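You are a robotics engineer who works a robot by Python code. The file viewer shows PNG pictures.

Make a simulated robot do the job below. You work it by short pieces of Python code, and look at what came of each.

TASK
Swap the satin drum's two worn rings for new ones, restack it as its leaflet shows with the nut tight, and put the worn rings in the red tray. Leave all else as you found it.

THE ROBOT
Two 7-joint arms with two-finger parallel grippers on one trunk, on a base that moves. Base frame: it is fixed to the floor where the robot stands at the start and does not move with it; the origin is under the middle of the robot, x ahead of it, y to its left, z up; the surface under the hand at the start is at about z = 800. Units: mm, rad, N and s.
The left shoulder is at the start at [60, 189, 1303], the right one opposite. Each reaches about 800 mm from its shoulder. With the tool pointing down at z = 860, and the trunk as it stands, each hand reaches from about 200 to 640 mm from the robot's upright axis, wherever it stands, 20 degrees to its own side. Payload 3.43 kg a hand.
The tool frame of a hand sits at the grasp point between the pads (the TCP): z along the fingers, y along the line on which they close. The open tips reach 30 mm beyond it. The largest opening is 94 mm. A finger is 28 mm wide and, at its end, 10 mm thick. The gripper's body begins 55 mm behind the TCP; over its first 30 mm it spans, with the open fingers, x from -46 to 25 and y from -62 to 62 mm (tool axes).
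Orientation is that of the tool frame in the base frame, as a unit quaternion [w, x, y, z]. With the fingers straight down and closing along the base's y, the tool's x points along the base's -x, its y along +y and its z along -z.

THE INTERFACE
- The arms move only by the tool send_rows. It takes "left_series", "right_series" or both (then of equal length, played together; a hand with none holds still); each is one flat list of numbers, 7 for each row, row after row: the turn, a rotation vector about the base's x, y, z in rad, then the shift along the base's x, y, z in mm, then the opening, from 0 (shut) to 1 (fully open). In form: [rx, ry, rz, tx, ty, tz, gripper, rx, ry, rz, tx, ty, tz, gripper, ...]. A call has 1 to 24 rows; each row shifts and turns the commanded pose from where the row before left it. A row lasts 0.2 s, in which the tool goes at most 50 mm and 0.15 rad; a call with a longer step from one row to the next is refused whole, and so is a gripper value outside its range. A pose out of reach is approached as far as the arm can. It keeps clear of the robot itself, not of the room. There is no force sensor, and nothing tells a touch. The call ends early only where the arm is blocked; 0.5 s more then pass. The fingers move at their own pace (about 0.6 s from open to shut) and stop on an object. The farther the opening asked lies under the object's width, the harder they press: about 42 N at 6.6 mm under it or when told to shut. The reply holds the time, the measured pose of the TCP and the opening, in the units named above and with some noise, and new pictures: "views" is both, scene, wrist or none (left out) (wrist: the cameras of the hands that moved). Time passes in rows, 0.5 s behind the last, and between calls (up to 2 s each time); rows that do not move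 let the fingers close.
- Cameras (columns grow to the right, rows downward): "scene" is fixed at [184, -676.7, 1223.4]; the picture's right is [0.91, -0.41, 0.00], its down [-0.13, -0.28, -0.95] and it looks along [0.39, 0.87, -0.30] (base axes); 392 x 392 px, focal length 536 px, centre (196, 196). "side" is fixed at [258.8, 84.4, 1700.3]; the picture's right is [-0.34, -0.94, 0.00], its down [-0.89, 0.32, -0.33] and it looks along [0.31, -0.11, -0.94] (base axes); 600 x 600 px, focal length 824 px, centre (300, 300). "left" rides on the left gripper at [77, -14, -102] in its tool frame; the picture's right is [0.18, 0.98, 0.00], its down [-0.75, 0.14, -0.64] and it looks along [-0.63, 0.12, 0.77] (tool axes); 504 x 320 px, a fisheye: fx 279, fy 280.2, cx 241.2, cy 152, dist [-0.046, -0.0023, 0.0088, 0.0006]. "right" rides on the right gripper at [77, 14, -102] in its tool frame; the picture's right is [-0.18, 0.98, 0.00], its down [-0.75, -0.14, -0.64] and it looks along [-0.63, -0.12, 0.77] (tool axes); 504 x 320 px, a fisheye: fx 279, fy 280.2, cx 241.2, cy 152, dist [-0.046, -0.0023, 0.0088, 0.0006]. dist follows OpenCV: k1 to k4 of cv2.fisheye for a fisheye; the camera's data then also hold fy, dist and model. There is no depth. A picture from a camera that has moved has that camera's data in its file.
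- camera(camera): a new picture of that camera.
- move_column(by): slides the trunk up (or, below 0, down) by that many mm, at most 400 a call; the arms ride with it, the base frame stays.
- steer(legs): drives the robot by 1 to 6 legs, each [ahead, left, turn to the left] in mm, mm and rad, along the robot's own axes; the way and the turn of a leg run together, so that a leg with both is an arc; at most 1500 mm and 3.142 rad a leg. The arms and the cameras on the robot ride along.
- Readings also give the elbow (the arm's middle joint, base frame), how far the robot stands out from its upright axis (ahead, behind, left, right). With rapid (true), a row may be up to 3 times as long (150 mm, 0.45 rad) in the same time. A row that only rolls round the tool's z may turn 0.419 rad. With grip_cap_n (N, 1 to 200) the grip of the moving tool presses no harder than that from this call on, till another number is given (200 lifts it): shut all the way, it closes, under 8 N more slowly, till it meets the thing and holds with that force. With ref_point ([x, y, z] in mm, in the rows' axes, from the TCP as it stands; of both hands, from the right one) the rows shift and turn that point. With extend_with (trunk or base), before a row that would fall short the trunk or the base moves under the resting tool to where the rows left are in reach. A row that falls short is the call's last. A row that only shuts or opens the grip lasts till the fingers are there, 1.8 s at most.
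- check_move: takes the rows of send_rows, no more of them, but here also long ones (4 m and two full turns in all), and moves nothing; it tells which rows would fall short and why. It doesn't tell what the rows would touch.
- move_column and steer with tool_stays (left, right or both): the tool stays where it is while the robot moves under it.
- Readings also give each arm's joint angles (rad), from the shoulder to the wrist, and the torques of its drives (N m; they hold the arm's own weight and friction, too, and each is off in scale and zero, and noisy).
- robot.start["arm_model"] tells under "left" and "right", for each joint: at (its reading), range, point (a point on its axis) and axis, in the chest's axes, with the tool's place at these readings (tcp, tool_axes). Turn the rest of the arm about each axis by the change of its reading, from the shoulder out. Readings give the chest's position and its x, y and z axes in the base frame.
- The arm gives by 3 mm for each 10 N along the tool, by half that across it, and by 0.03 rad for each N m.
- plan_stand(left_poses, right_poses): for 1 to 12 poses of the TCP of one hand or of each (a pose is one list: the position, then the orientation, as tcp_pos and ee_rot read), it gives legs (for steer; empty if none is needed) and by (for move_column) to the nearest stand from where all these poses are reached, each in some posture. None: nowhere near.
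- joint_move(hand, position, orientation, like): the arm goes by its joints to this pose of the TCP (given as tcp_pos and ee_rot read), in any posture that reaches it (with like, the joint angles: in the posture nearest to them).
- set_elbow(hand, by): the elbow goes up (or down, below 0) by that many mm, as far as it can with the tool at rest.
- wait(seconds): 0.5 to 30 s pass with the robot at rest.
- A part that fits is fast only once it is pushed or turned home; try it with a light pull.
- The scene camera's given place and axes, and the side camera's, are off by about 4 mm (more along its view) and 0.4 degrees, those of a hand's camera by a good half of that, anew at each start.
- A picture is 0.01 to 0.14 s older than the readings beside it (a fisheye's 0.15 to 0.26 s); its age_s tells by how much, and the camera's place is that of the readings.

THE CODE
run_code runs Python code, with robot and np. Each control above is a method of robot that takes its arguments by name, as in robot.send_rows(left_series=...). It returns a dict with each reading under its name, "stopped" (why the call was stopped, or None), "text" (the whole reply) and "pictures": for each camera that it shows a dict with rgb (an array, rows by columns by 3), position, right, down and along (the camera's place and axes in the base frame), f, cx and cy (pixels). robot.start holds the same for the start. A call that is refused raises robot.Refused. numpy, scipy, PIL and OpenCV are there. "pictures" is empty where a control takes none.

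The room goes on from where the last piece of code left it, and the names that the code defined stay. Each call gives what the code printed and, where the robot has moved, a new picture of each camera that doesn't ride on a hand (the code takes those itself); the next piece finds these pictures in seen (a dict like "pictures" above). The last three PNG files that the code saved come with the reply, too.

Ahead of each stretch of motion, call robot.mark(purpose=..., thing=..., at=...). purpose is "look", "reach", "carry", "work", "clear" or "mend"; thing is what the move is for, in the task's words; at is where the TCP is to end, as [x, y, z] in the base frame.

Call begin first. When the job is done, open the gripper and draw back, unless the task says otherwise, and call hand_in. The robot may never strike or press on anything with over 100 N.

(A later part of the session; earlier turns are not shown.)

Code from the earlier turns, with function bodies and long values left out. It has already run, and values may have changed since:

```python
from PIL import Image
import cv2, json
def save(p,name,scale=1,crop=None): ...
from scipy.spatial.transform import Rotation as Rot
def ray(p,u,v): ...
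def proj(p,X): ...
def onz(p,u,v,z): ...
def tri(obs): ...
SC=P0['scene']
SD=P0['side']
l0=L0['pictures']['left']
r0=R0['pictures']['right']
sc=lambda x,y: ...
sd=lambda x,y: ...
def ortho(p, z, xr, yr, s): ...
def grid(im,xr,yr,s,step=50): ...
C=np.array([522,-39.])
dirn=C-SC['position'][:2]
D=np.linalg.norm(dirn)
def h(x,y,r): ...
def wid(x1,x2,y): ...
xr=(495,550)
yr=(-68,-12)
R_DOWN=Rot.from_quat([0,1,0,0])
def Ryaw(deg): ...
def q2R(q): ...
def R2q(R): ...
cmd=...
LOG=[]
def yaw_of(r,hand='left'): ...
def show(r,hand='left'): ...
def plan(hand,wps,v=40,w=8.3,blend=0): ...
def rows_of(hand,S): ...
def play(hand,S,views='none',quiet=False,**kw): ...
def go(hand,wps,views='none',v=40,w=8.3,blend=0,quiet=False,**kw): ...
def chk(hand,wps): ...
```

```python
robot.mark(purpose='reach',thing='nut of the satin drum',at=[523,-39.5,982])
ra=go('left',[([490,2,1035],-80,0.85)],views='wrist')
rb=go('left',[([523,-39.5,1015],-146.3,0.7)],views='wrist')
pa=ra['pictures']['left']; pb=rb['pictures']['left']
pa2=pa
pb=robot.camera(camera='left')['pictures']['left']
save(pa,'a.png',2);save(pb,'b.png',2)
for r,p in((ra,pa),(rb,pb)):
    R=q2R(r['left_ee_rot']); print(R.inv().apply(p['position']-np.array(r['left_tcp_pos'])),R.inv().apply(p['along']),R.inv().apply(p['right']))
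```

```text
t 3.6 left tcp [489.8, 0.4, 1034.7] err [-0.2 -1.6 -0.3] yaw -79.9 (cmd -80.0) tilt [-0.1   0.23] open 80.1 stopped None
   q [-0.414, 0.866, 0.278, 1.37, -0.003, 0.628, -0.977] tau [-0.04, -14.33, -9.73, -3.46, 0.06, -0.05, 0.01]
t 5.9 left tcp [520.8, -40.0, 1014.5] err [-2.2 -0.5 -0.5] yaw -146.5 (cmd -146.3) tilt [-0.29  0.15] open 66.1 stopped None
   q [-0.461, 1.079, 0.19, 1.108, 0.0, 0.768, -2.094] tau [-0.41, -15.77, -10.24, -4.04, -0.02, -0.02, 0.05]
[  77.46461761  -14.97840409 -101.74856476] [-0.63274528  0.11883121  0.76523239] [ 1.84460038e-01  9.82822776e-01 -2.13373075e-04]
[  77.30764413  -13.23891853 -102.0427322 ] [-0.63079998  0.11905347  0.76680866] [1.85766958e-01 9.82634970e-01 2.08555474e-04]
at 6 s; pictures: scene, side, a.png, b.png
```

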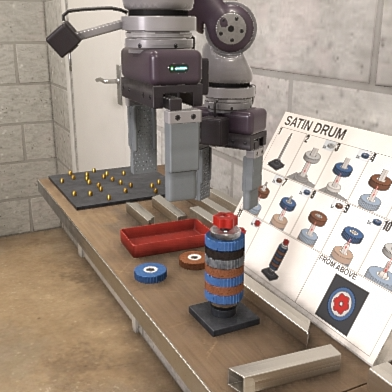

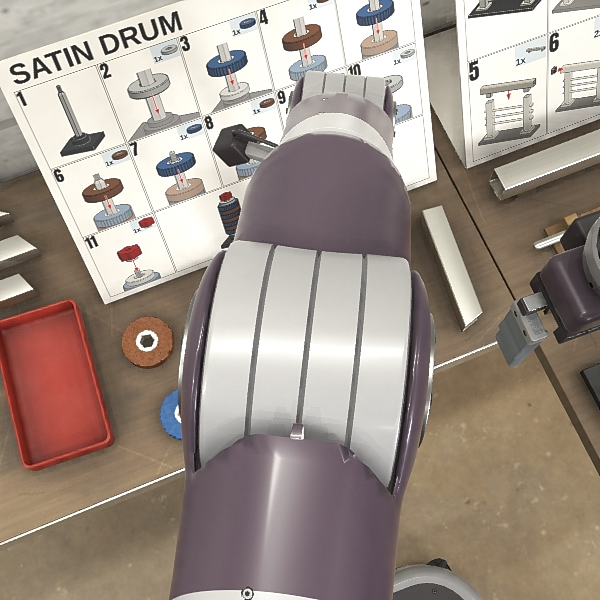

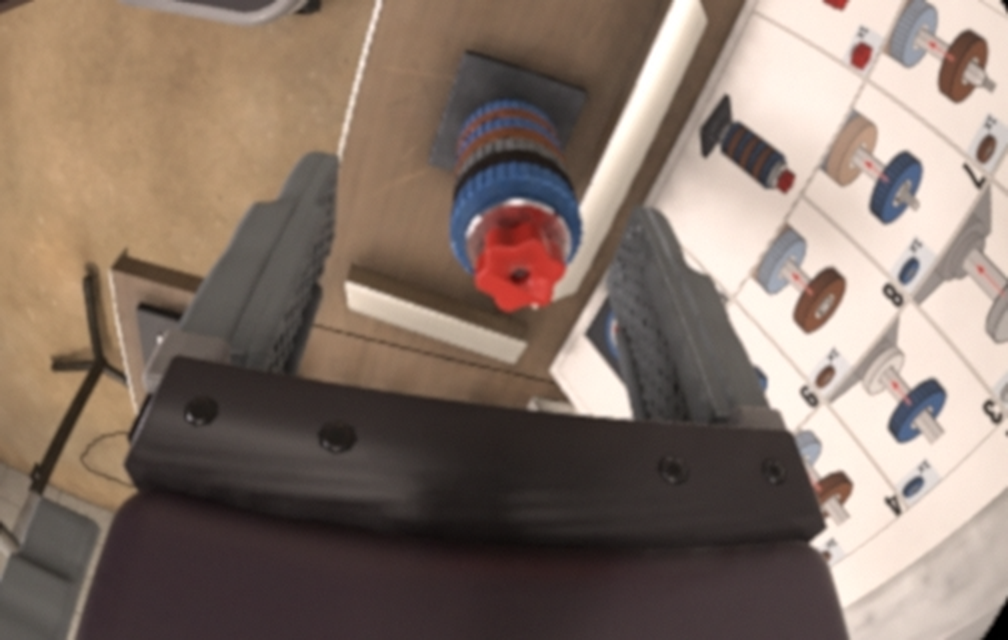

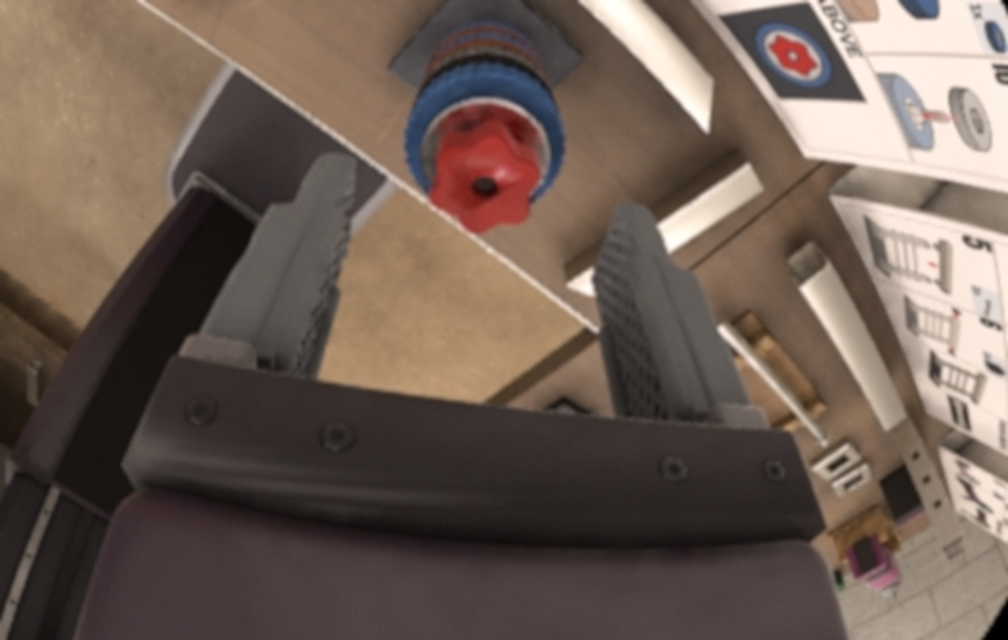

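```python
CAM_T=np.array([77,-14,-102.])
def toolpose(p,hand='left'):
    # tool pose from the camera's data
    s=1 if hand=='left' else -1
    Ct=np.array([[0.1828*s,0.9831,0],[-0.7543,0.1403*s,-0.6413],[-0.6305,0.1172*s,0.7673]]).T
    Cb=np.array([p['right'],p['down'],p['along']]).T
    R=Rot.from_matrix(Cb@Ct.T)
    return np.array(p['position'])-R.apply(CAM_T*[1,s,1]),R
for r,p in((robot.start,l0),(ra,pa2),(rb,rb['pictures']['left']),(rb,pb)):
    t,R=toolpose(p); print(t.round(1),r['left_tcp_pos'],(R*q2R(r['left_ee_rot']).inv()).as_rotvec(degrees=True).round(2))
print(tri([(pa,519/2,275/2),(pb,485/2,186/2)]))
xr=(490,556);yr=(-72,-6)
Image.fromarray(np.hstack([grid(ortho(p,965,xr,yr,10),xr,yr,10,10) for p in(pa,pb)])).save('a.png')
SD1=seen['side']
xr=(430,600);yr=(100,200)
Image.fromarray(np.hstack([grid(ortho(p,815,xr,yr,6),xr,yr,6,20) for p in(SD1,l0)])).save('b.png')
```

```text
[ 397.9  116.1 1049.2] [396.8, 118.4, 1049.8] [ 0.    0.02 -0.02]
[4.8900e+02 4.0000e-01 1.0347e+03] [489.8, 0.4, 1034.7] [-0.17 -0.08  0.1 ]
[ 521.6  -40.7 1014.6] [520.8, -40.0, 1014.5] [-0.02  0.04  0.17]
[ 521.6  -40.7 1014.6] [520.8, -40.0, 1014.5] [-0.02  0.04  0.17]
(array([520.7, -42.6, 964.2]), [0.2, 0.2])
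at 6 s; pictures: a.png, b.png
```

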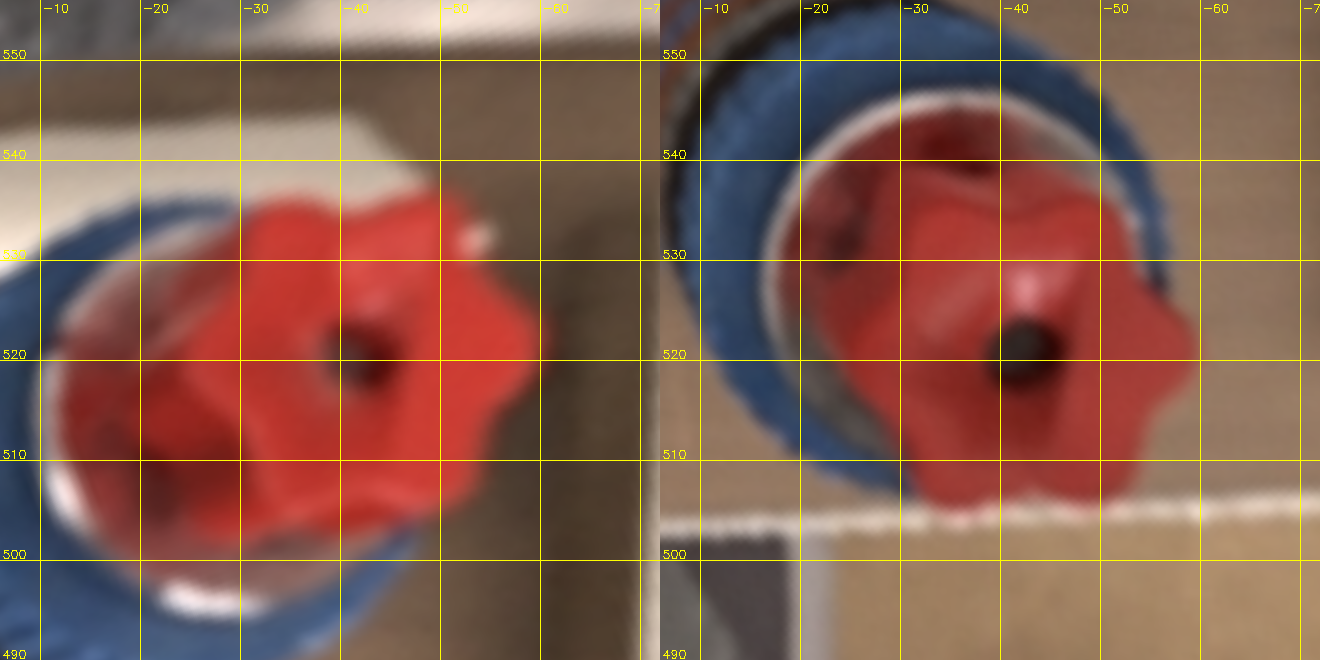

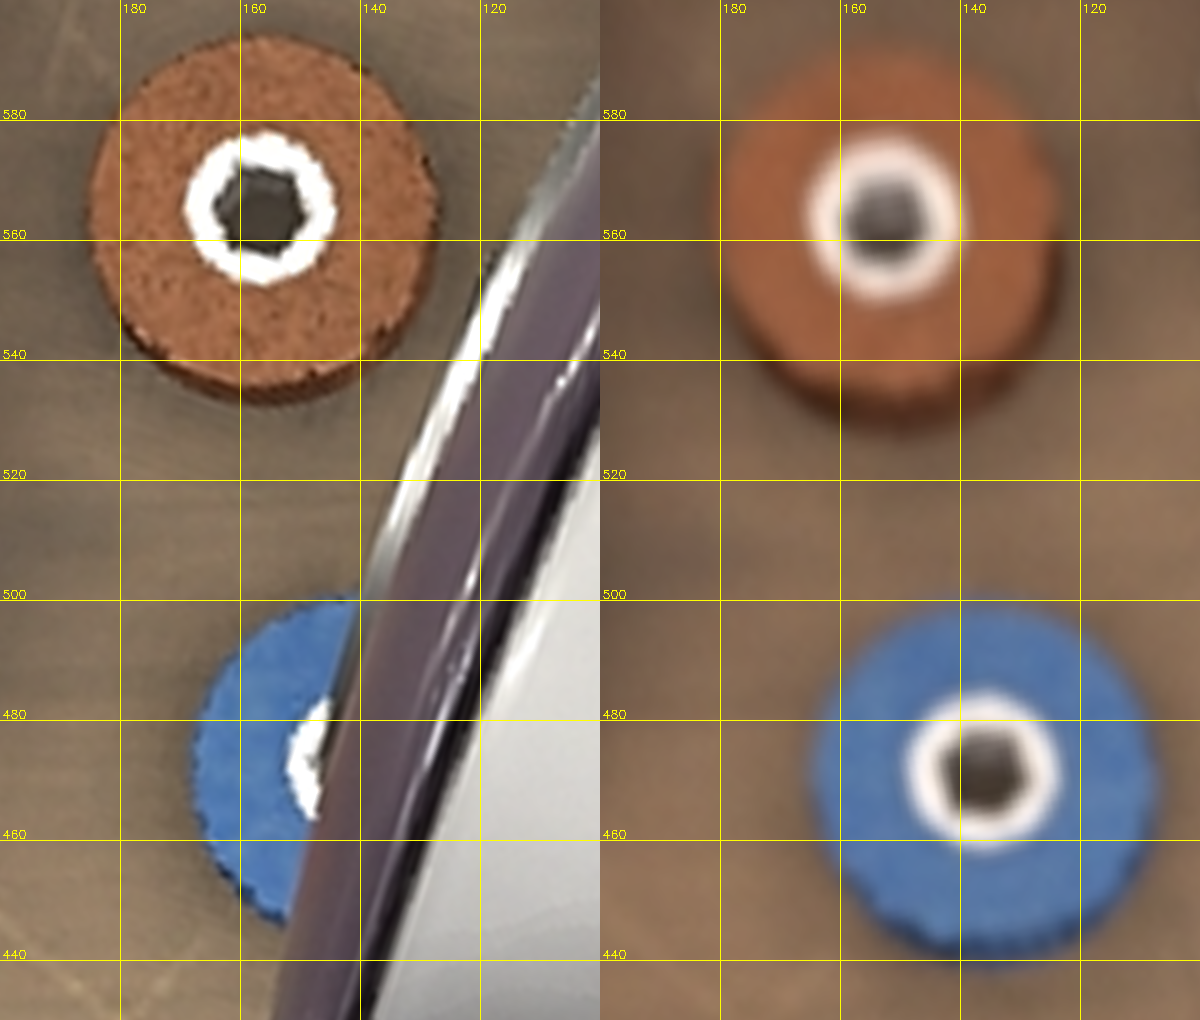

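```python
def toolcam(p,hand='left'):
    t,R=toolpose(p,hand); q=dict(p)
    q['position']=R.inv().apply(np.array(p['position'])-t)
    for k in('right','down','along'): q[k]=R.inv().apply(p[k])
    return q
def overlay(p,curves,crop,s,name=None,col=(0,255,0)):
    im=Image.fromarray(np.asarray(p['rgb']).astype(np.uint8)).crop(crop); im=np.array(im.resize((im.width*s,im.height*s),Image.BICUBIC))
    for c in curves:
        uv=(proj(p,c)-crop[:2])*s
        cv2.polylines(im,[np.round(uv*16).astype(np.int32)],False,col,1,cv2.LINE_AA,4)
    if name: Image.fromarray(im).save(name)
    return im
def seg(a,b,n=10): return np.linspace(a,b,n)
def fingers(op):
    cs=[]
    for s in(1,-1):
        y=s*op/2
        cs+=[seg([14,y,-40],[14,y,30]),seg([-14,y,-40],[-14,y,30]),seg([14,y,30],[-14,y,30]),seg([14,y+s*10,0],[14,y+s*10,30]),seg([14,y,30],[14,y+s*10,30])]
    return cs
overlay(toolcam(pb),fingers(66),(120,40,380,220),5,'a.png')
overlay(toolcam(l0),fingers(94),(120,40,380,220),5,'b.png')
```

```text
at 6 s; pictures: a.png, b.png
```

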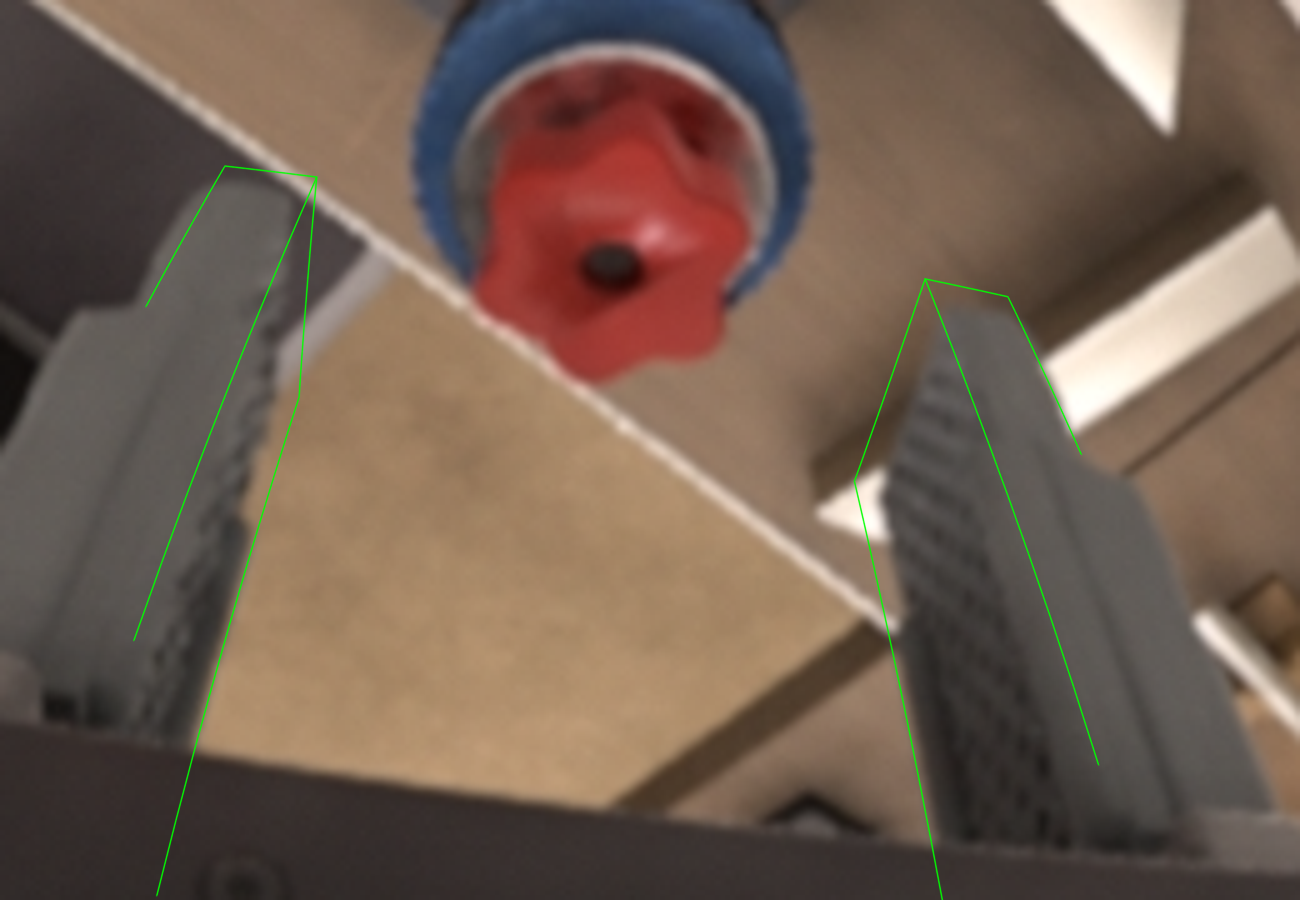

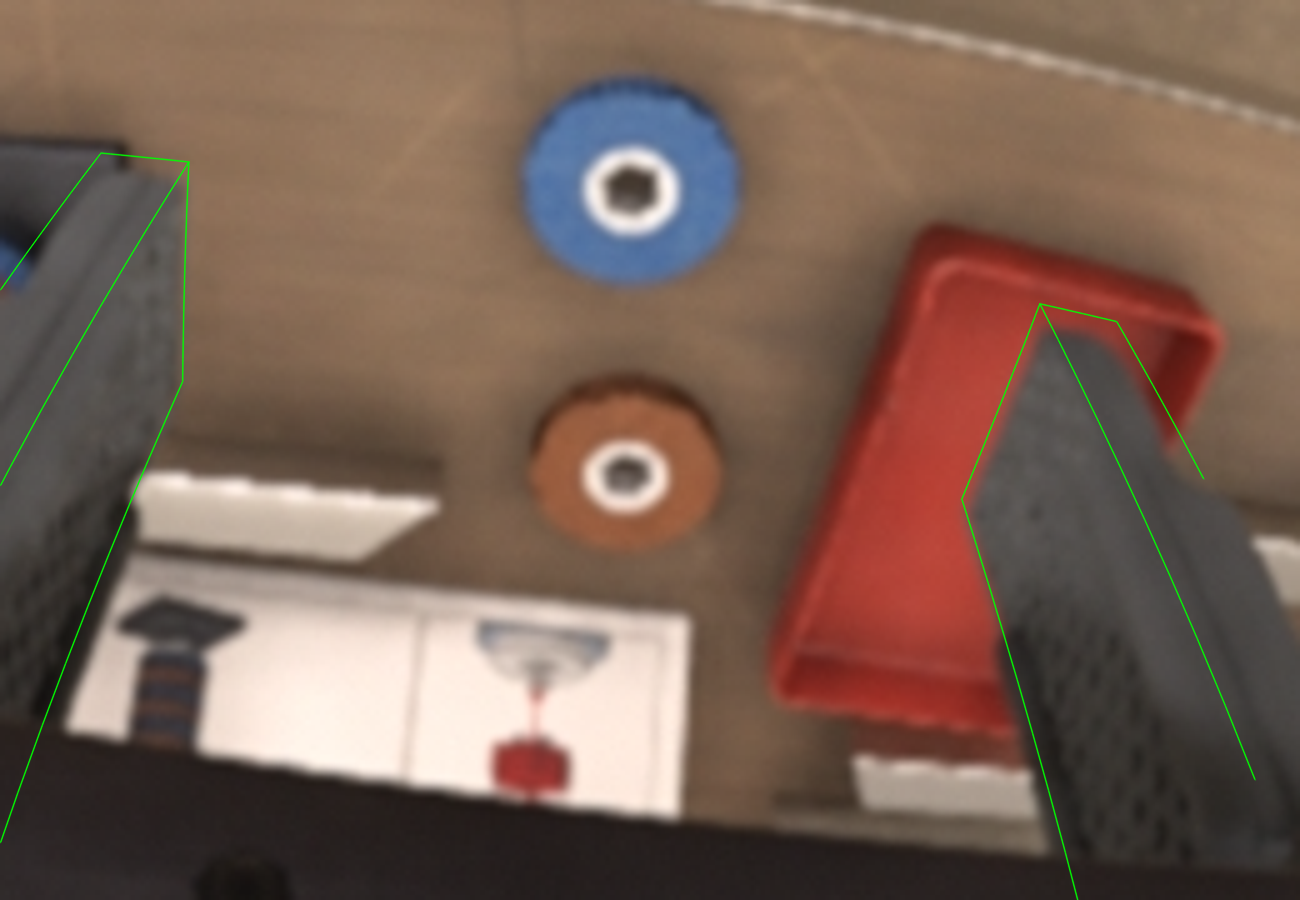

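```python
pc=robot.camera(camera='left')['pictures']['left']
print(toolpose(pc)[0],pc['age_s'],pb['age_s'],rb['pictures']['left']['age_s'], np.abs(pb['rgb'].astype(int)-rb['pictures']['left']['rgb']).mean())
overlay(toolcam(pc),fingers(66),(120,40,380,220),5,'a.png')
xr=(490,556);yr=(-72,-6)
Image.fromarray(np.hstack([grid(ortho(p,965,xr,yr,10),xr,yr,10,10) for p in(pb,pc)])).save('b.png')
```

```text
[ 521.56969691  -40.67364209 1014.59635654] 0.192 0.192 0.192 7.4901331018518515
at 6 s; pictures: a.png, b.png
```

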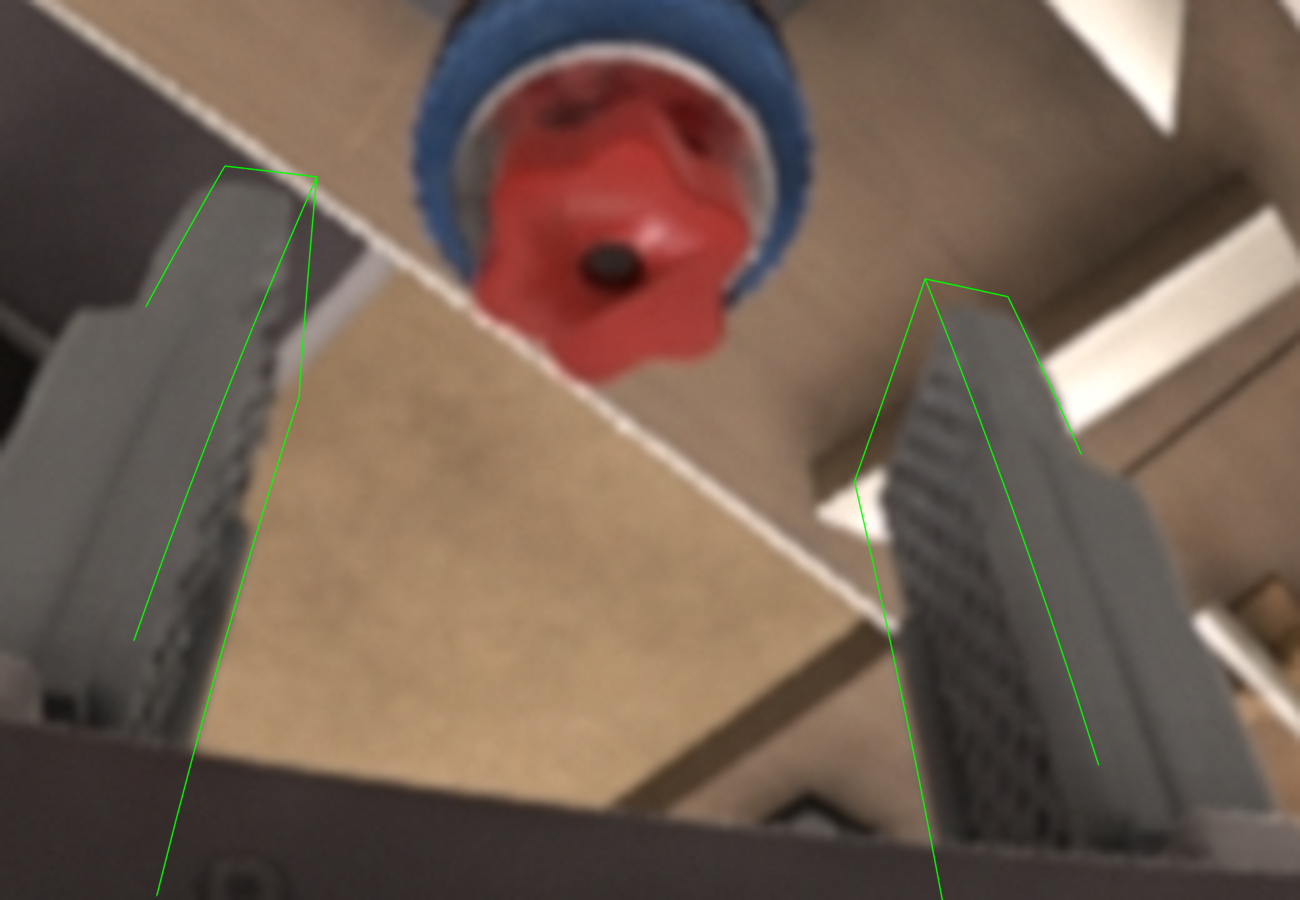

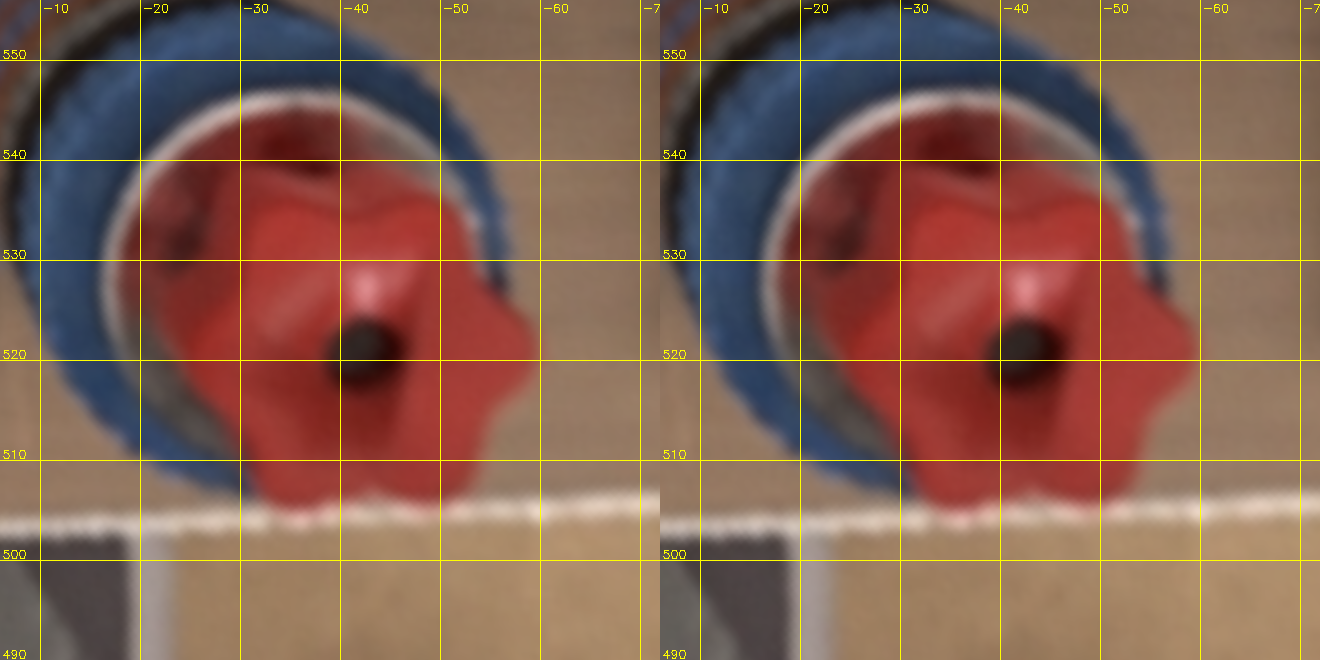

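```python
def plan(hand,wps,v=40,w=8.3,blend=0):
    """wps: list of (pos,yaw,g[,v]); gives absolute samples, one a row. The opening is given in one step."""
    c=cmd[hand]; cur=np.r_[c['p'],c['yaw'],c['g']]; out=[]
    for wp in wps:
        pos,yaw,g=wp[:3]; vv=wp[3] if len(wp)>3 else v
        t=np.r_[cur[:3] if pos is None else pos, cur[3] if yaw is None else yaw, cur[4] if g is None else g]
        d=np.linalg.norm(t[:3]-cur[:3]); a=abs(t[3]-cur[3])
        n=int(max(1,np.ceil(d/vv-1e-9),np.ceil(a/w-1e-9)))
        for i in range(n):
            s=cur+(t-cur)*(i+1)/n; s[4]=t[4]; out.append(s)
        cur=t
    S=np.array(out)
    for _ in range(blend):
        E=np.vstack([np.r_[c['p'],c['yaw'],c['g']],S]); T=S.copy()
        T[:-1,:4]=(0.25*E[:-2]+0.5*E[1:-1]+0.25*E[2:])[:,:4]; S=T
    return S
HOLD=(None,None,None)
def pic(hand='left',n=4):
    ps=[robot.camera(camera=hand)['pictures'][hand] for _ in range(n)]
    p=dict(ps[0]); p['rgb']=np.clip(np.mean([q['rgb'].astype(float) for q in ps],0).round(),0,255).astype(np.uint8); return p
r=go('left',[([522.4,-41.3,979],-147.5,None,15),HOLD])
p1=pic()
r=go('left',[(None,None,0),HOLD])
p2=pic(); s2=pic('scene')
robot.mark(purpose='work',thing='nut of the satin drum',at=[522.4,-41.3,979])
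r=go('left',[(None,-137.5,None),HOLD],w=4)
p3=pic(); s3=pic('scene')
for p in(p1,p2,p3): print(toolpose(p)[0].round(1))
Image.fromarray(np.hstack([overlay(p,[],(170,30,320,200),3) for p in(p1,p2,p3)])).save('a.png')
Image.fromarray(np.hstack([overlay(p,[],(175,180,275,345),6) for p in(s2,s3)])).save('b.png')
```

```text
t 6.8 left tcp [521.0, -44.3, 978.4] err [-1.4 -3.  -0.6] yaw -147.5 (cmd -147.5) tilt [0. 0.] open 66.1 stopped None
   q [-0.466, 1.162, 0.199, 1.058, -0.002, 0.723, -2.107] tau [-0.23, -16.39, -10.07, -3.43, 0.05, -0.05, 0.08]
t 7.5 left tcp [520.6, -42.1, 979.6] err [-1.8 -0.8  0.6] yaw -147.5 (cmd -147.5) tilt [-0.14  0.08] open 29.3 stopped None
   q [-0.466, 1.162, 0.199, 1.056, -0.003, 0.724, -2.107] tau [-0.07, -16.19, -10.65, -3.75, 0.12, -0.12, 0.02]
t 8.4 left tcp [520.7, -42.2, 979.7] err [-1.7 -0.9  0.7] yaw -138.3 (cmd -137.5) tilt [-0.15  0.07] open 29.3 stopped None
   q [-0.464, 1.166, 0.197, 1.051, -0.002, 0.73, -1.946] tau [0.24, -17.59, -11.5, -4.42, 0.23, -0.74, 0.38]
[519.7 -43.1 976.9]
[518.9 -42.  977.6]
[519.9 -43.3 979.4]
at 8 s; pictures: scene, side, a.png, b.png
```

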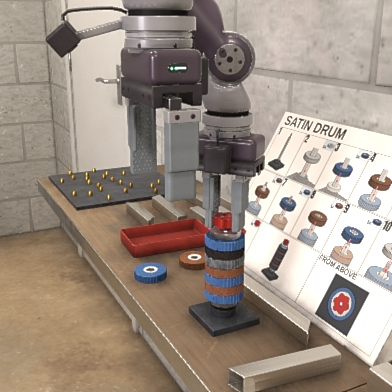

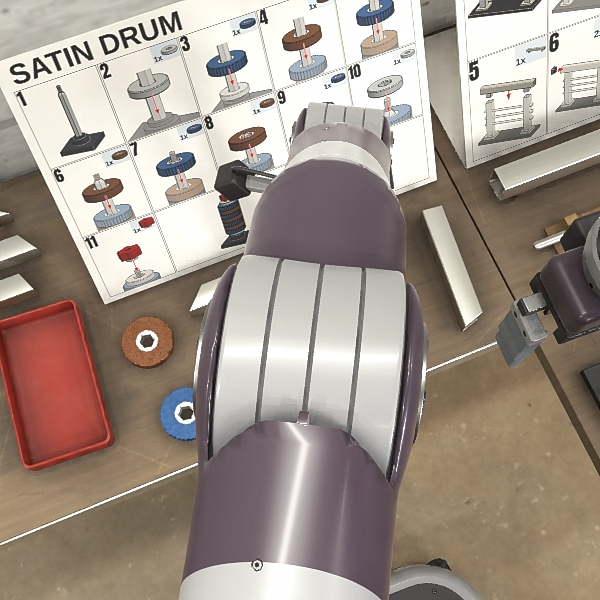

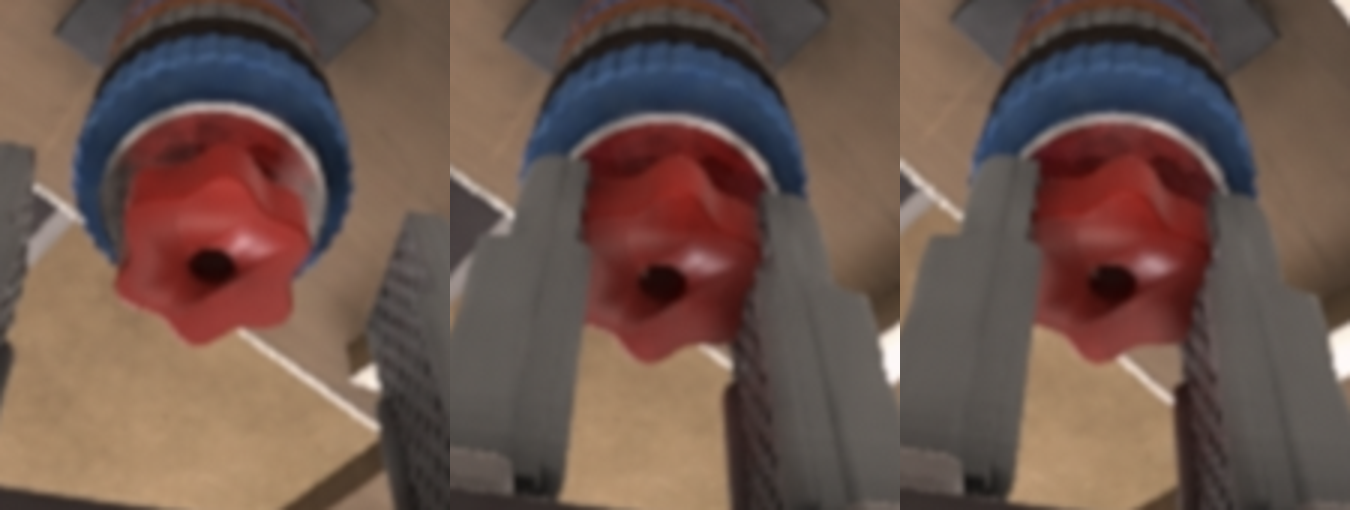

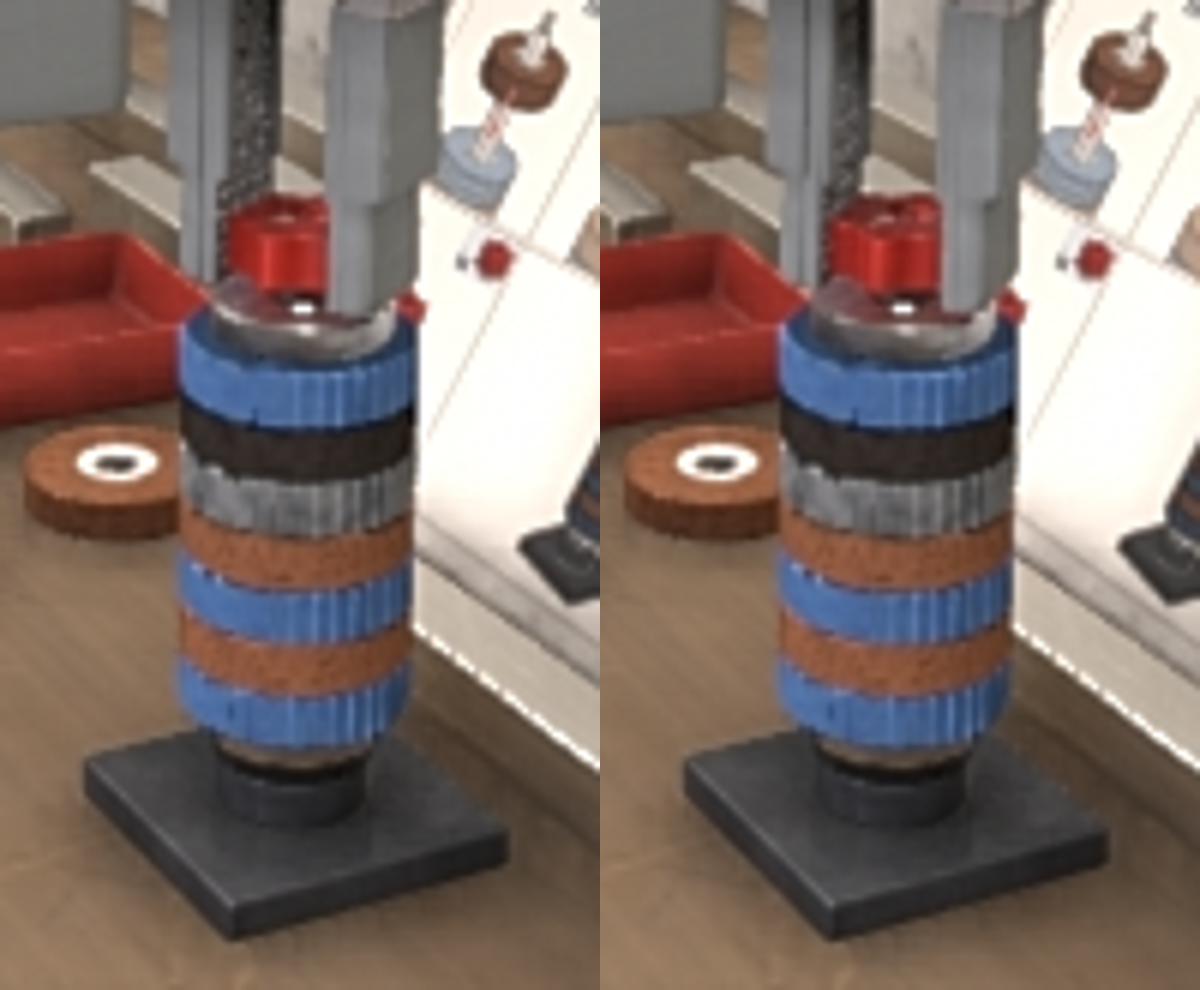

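```python
print(r['text'])
tc=toolcam(p3)
for z in(13,14.5,16): print(z,onz(tc,170+(1112-900)/3,30+283/3,z))
def circ(c,r,n=60): a=np.linspace(0,2*np.pi,n); return np.c_[c[0]+r*np.cos(a),c[1]+r*np.sin(a),np.full(n,c[2])]
overlay(tc,[circ([0,0,15],4),circ([0,0,15],17.5),circ([0,0,37.5],22.5),circ([0,0,43.5],29)]+fingers(30),(170,10,320,170),7,'a.png')
```

```text
time_s: 8.4
left_tcp_pos: [520.7, -42.2, 979.7]
left_ee_rot: [-0.001, 0.934, 0.356, -0.001]
left_opening: 29.3
left_joint angles: [-0.464, 1.166, 0.197, 1.051, -0.002, 0.73, -1.946]
left_joint torques: [0.24, -17.59, -11.5, -4.42, 0.23, -0.74, 0.38]
left_elbow: [335.0, 52.9, 1363.5]
right_tcp_pos: [370.1, -184.4, 1098.8]
right_ee_rot: [-0.001, 0.0, 1.0, 0.0]
right_opening: 94.0
right_joint angles: [-0.016, 0.391, 0.305, 2.117, 0.0, 0.328, 0.016]
right_joint torques: [-0.07, -9.12, -5.13, -1.86, -0.06, 0.02, -0.11]
right_elbow: [250.6, -189.5, 1549.7]
left joints allow a turn about the tool's z of: [1.047, -4.887]
trunk travel left (down, up): [-875.0, 115.0]
robot x, y, heading: [-3.1, 1.7, 0.001]
stands out: [592.0, 230.0, 276.0, 256.0]
chest position: [0.9, 0.2, 1302.7]
chest axes: [[1.0, 0.0, -0.0014], [0.0, 1.0, 0.0004], [0.0014, -0.0004, 1.0]]
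13 [ 0.02447529  0.04903539 13.        ]
14.5 [-0.97955329  0.23228368 14.5       ]
16 [-1.98358187  0.41553197 16.        ]
at 8 s; pictures: a.png
```

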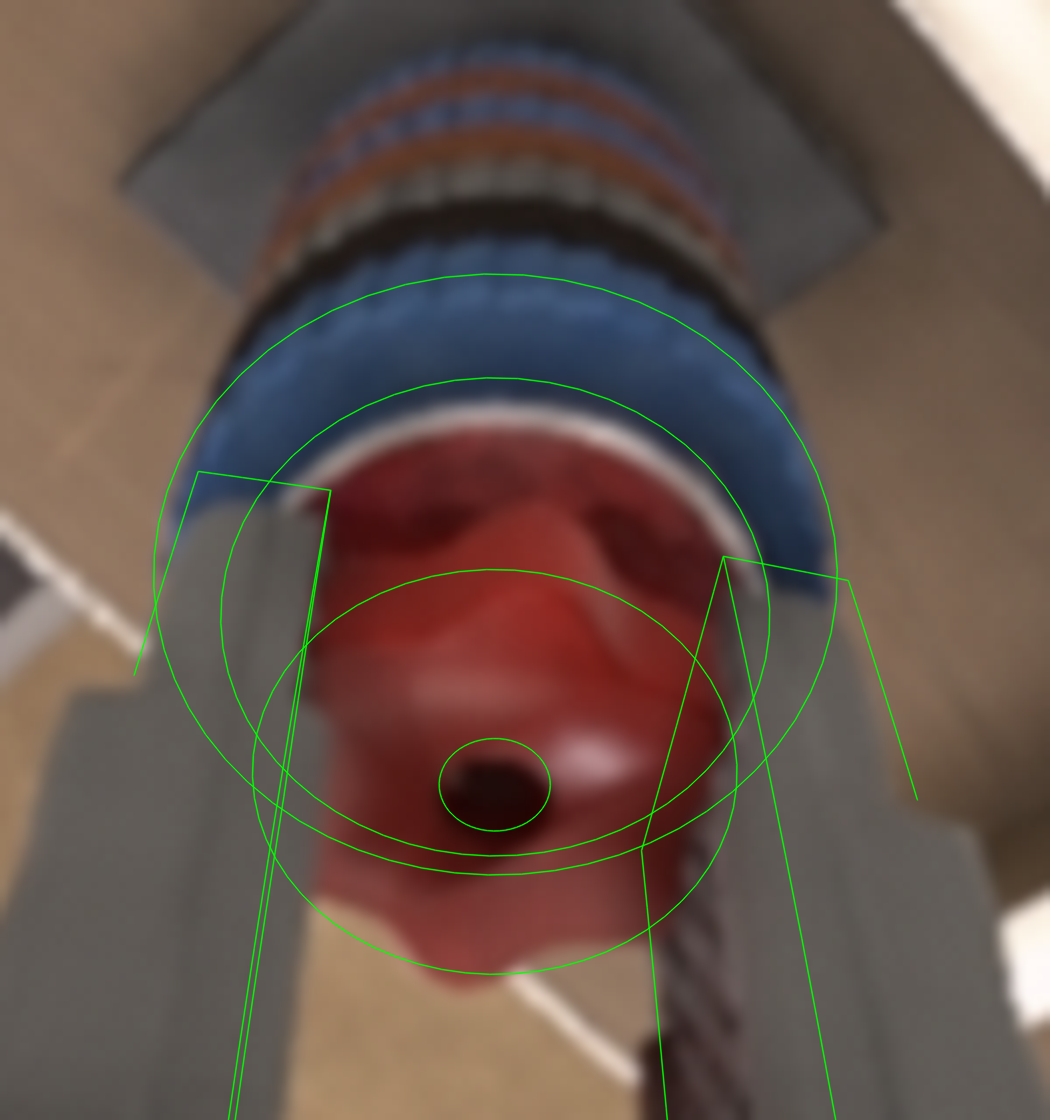

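```python
def tm(r,hand='left'):
    return np.array(r[hand+'_tcp_pos'])
r=go('left',[([522.2,-41.3,980.0],-30,None)])
p4=pic(); s4=pic('scene'); print(toolpose(p4)[0].round(1))
Image.fromarray(np.hstack([overlay(p,[],(170,30,320,200),4) for p in(p3,p4)])).save('a.png')
Image.fromarray(np.hstack([overlay(p,[],(195,190,255,260),10) for p in(s3,s4)])).save('b.png')
```

```text
t 11.4 left tcp [523.0, -41.8, 978.8] err [ 0.8 -0.5 -1.2] yaw -29.9 (cmd -30.0) tilt [ 0.08 -0.14] open 29.3 stopped None
   q [-0.463, 1.15, 0.218, 1.049, 0.002, 0.721, -0.063] tau [-0.86, -16.83, -9.65, -2.68, 0.25, 0.87, 0.13]
[521.5 -42.8 980.2]
at 11 s; pictures: scene, side, a.png, b.png
```

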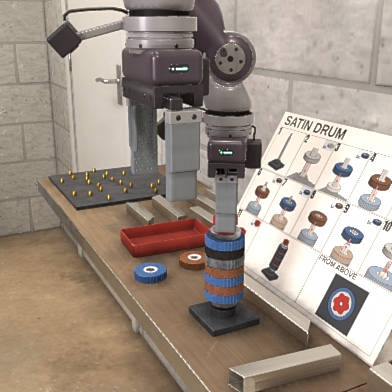

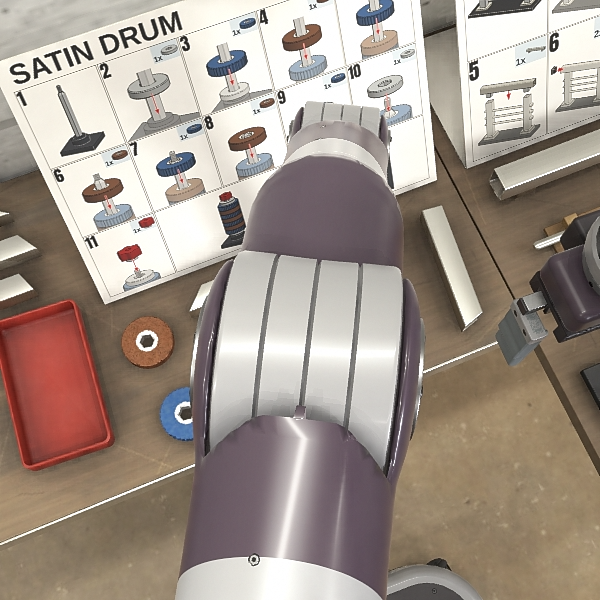

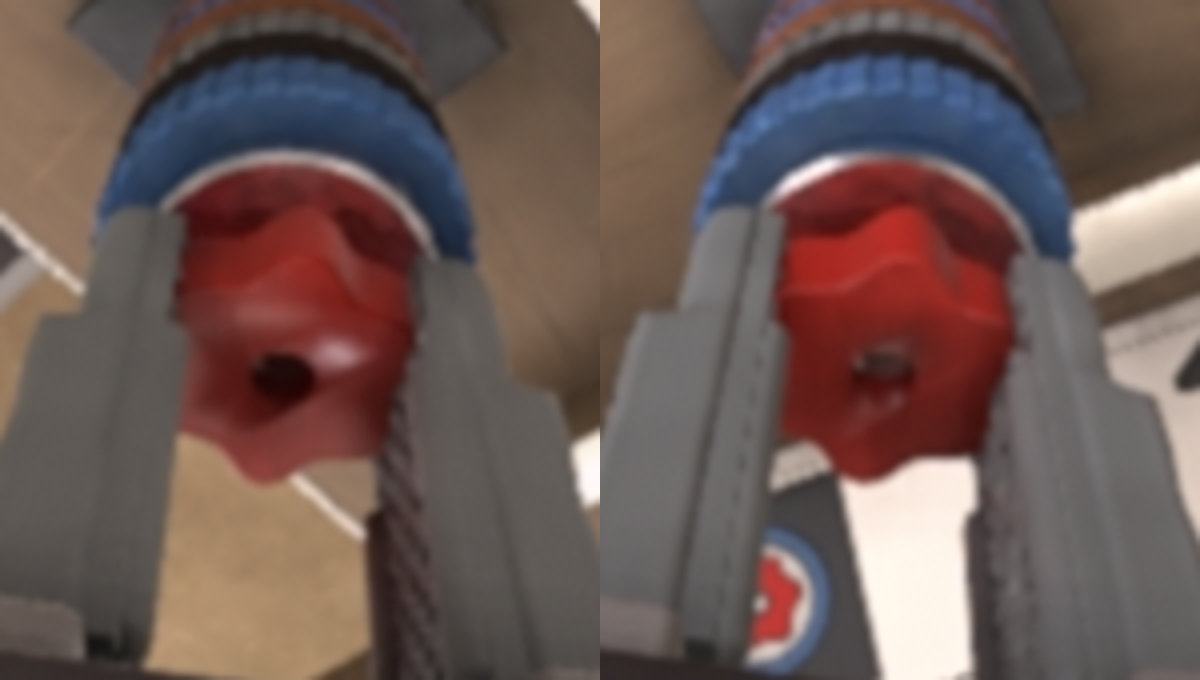

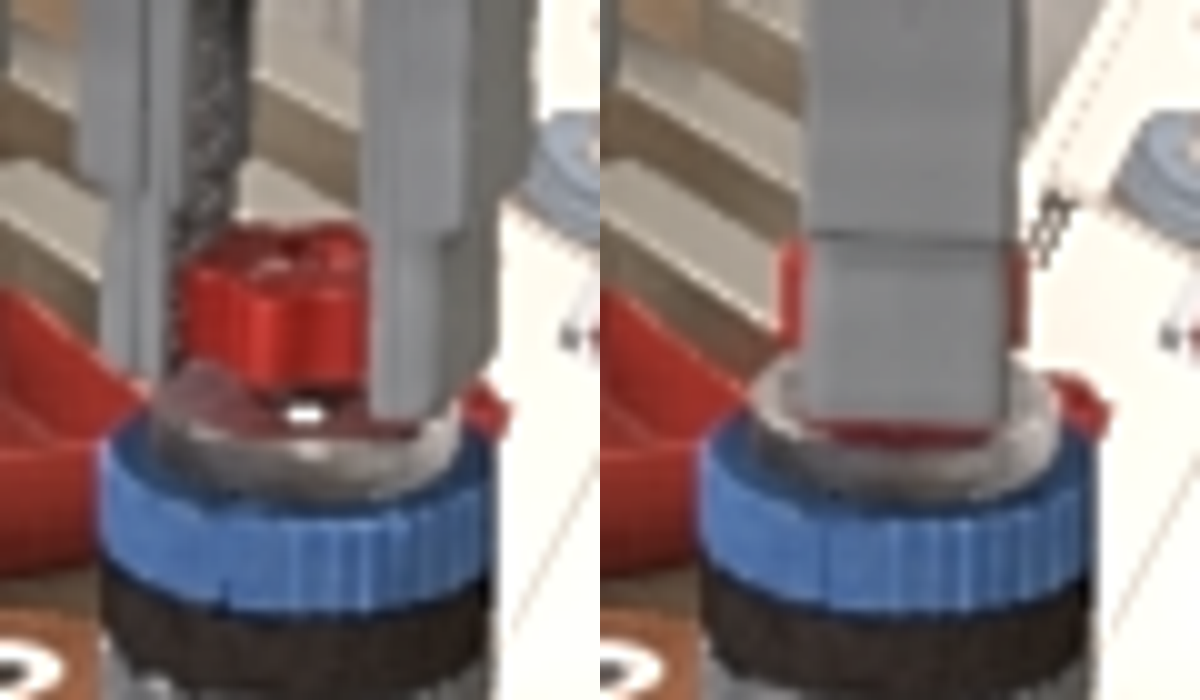

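```python
r=go('left',[([522.2,-41.3,981.0],122.5,None)])
p5=pic(); s5=pic('scene'); print(toolpose(p5)[0].round(1))
Image.fromarray(np.hstack([overlay(p,[],(170,30,320,200),4) for p in(p3,p5)])).save('a.png')
Image.fromarray(np.hstack([overlay(p,[],(195,190,255,260),10) for p in(s3,s5)])).save('b.png')
```

```text
t 15.5 left tcp [520.3, -39.2, 979.3] err [-1.9  2.1 -1.7] yaw 122.8 (cmd 122.5) tilt [0.16 0.05] open 29.3 stopped None
   q [-0.464, 1.14, 0.239, 1.037, -0.005, 0.724, 2.611] tau [-1.83, -18.82, -12.98, -4.9, 0.32, -0.22, 0.07]
[521.1 -40.5 979.9]
at 16 s; pictures: scene, side, a.png, b.png
```

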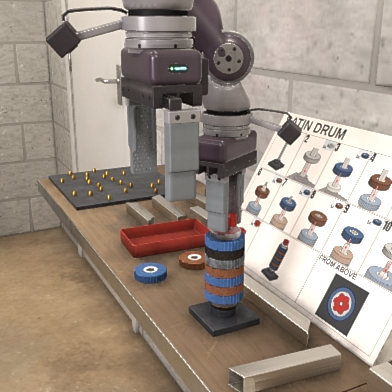

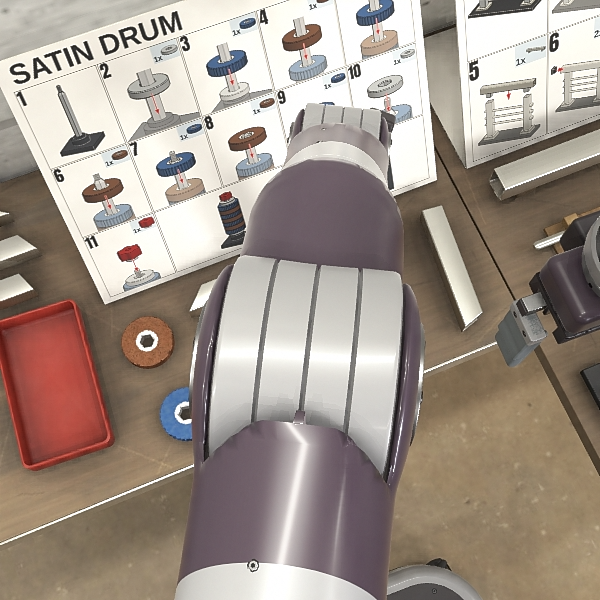

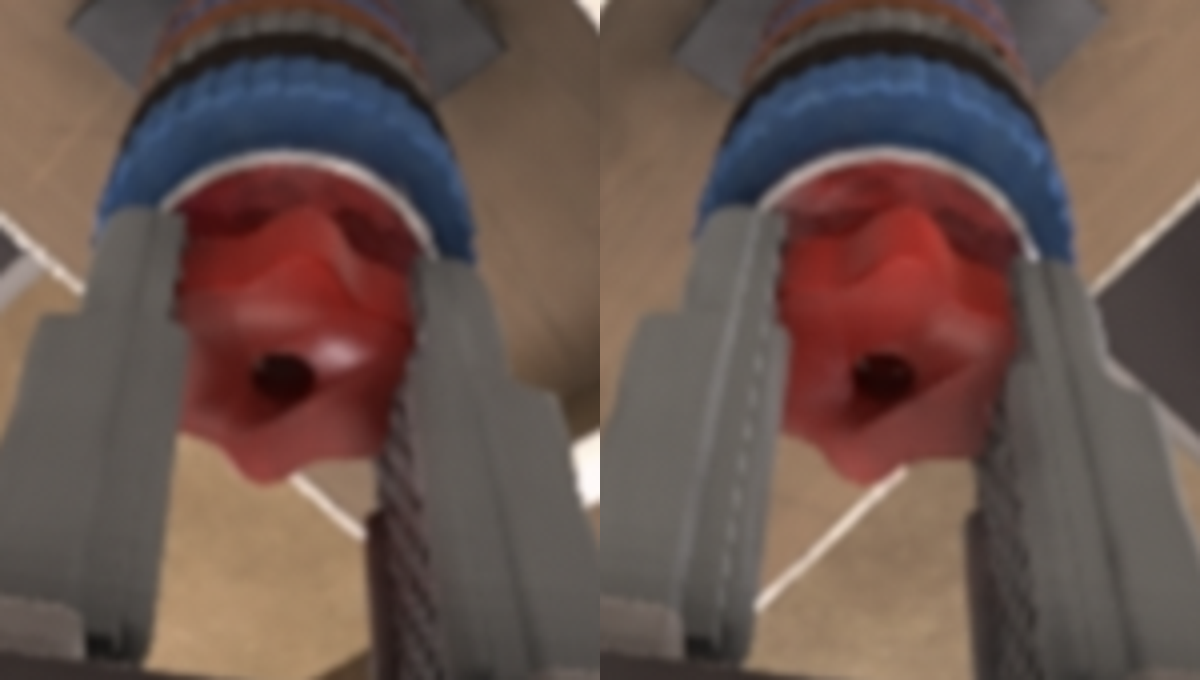

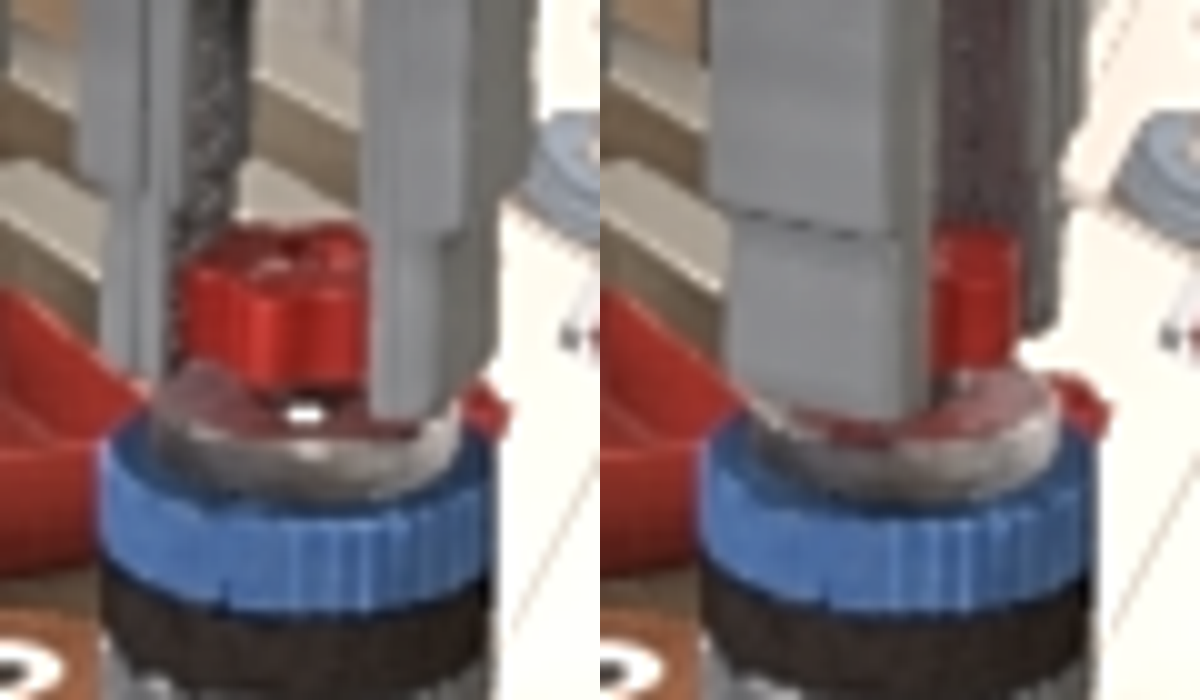

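```python
NX,NY=522.2,-41.3
turned=270
def edge_v(p,u0=236,u1=248,v0=55,v1=80):
    a=p['rgb'][v0:v1,u0:u1].astype(float).mean(1); g=a[:,1]; i=np.argmax(g); w=np.clip(g[max(i-3,0):i+4]-g[max(i-3,0):i+4].min(),0,None)
    return v0+max(i-3,0)+(w*np.arange(len(w))).sum()/w.sum()
def unscrew(zg,pull=2.5):
    global turned
    go('left',[([NX,NY,zg],None,0.5),(None,-177.5,None),(None,None,0)],w=23.5,quiet=True)
    r=go('left',[([NX,NY,zg+pull],None,None),(None,122.5,None),HOLD],w=23.5)
    turned+=300
    p=pic(); print('turned',turned,toolpose(p)[0].round(1),'flange edge',edge_v(p))
    return r,p
print(edge_v(p3),edge_v(p5))
r,p6=unscrew(980.0); s6=pic('scene')
Image.fromarray(np.hstack([overlay(p,[],(170,30,320,200),4) for p in(p5,p6)])).save('a.png')
Image.fromarray(np.hstack([overlay(p,[],(195,190,255,260),10) for p in(s5,s6)])).save('b.png')
```

```text
68.99135102892932 68.15485948477752
t 22.4 left tcp [521.1, -40.8, 981.9] err [-1.1  0.5 -0.6] yaw 122.4 (cmd 122.5) tilt [-0.16 -0.05] open 29.4 stopped None
   q [-0.463, 1.14, 0.227, 1.045, 0.002, 0.728, 2.595] tau [-1.44, -17.96, -11.95, -4.06, 0.44, 0.09, 0.12]
turned 570 [520.2 -41.9 982.6] flange edge 68.09033280507131
at 22 s; pictures: scene, side, a.png, b.png
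```

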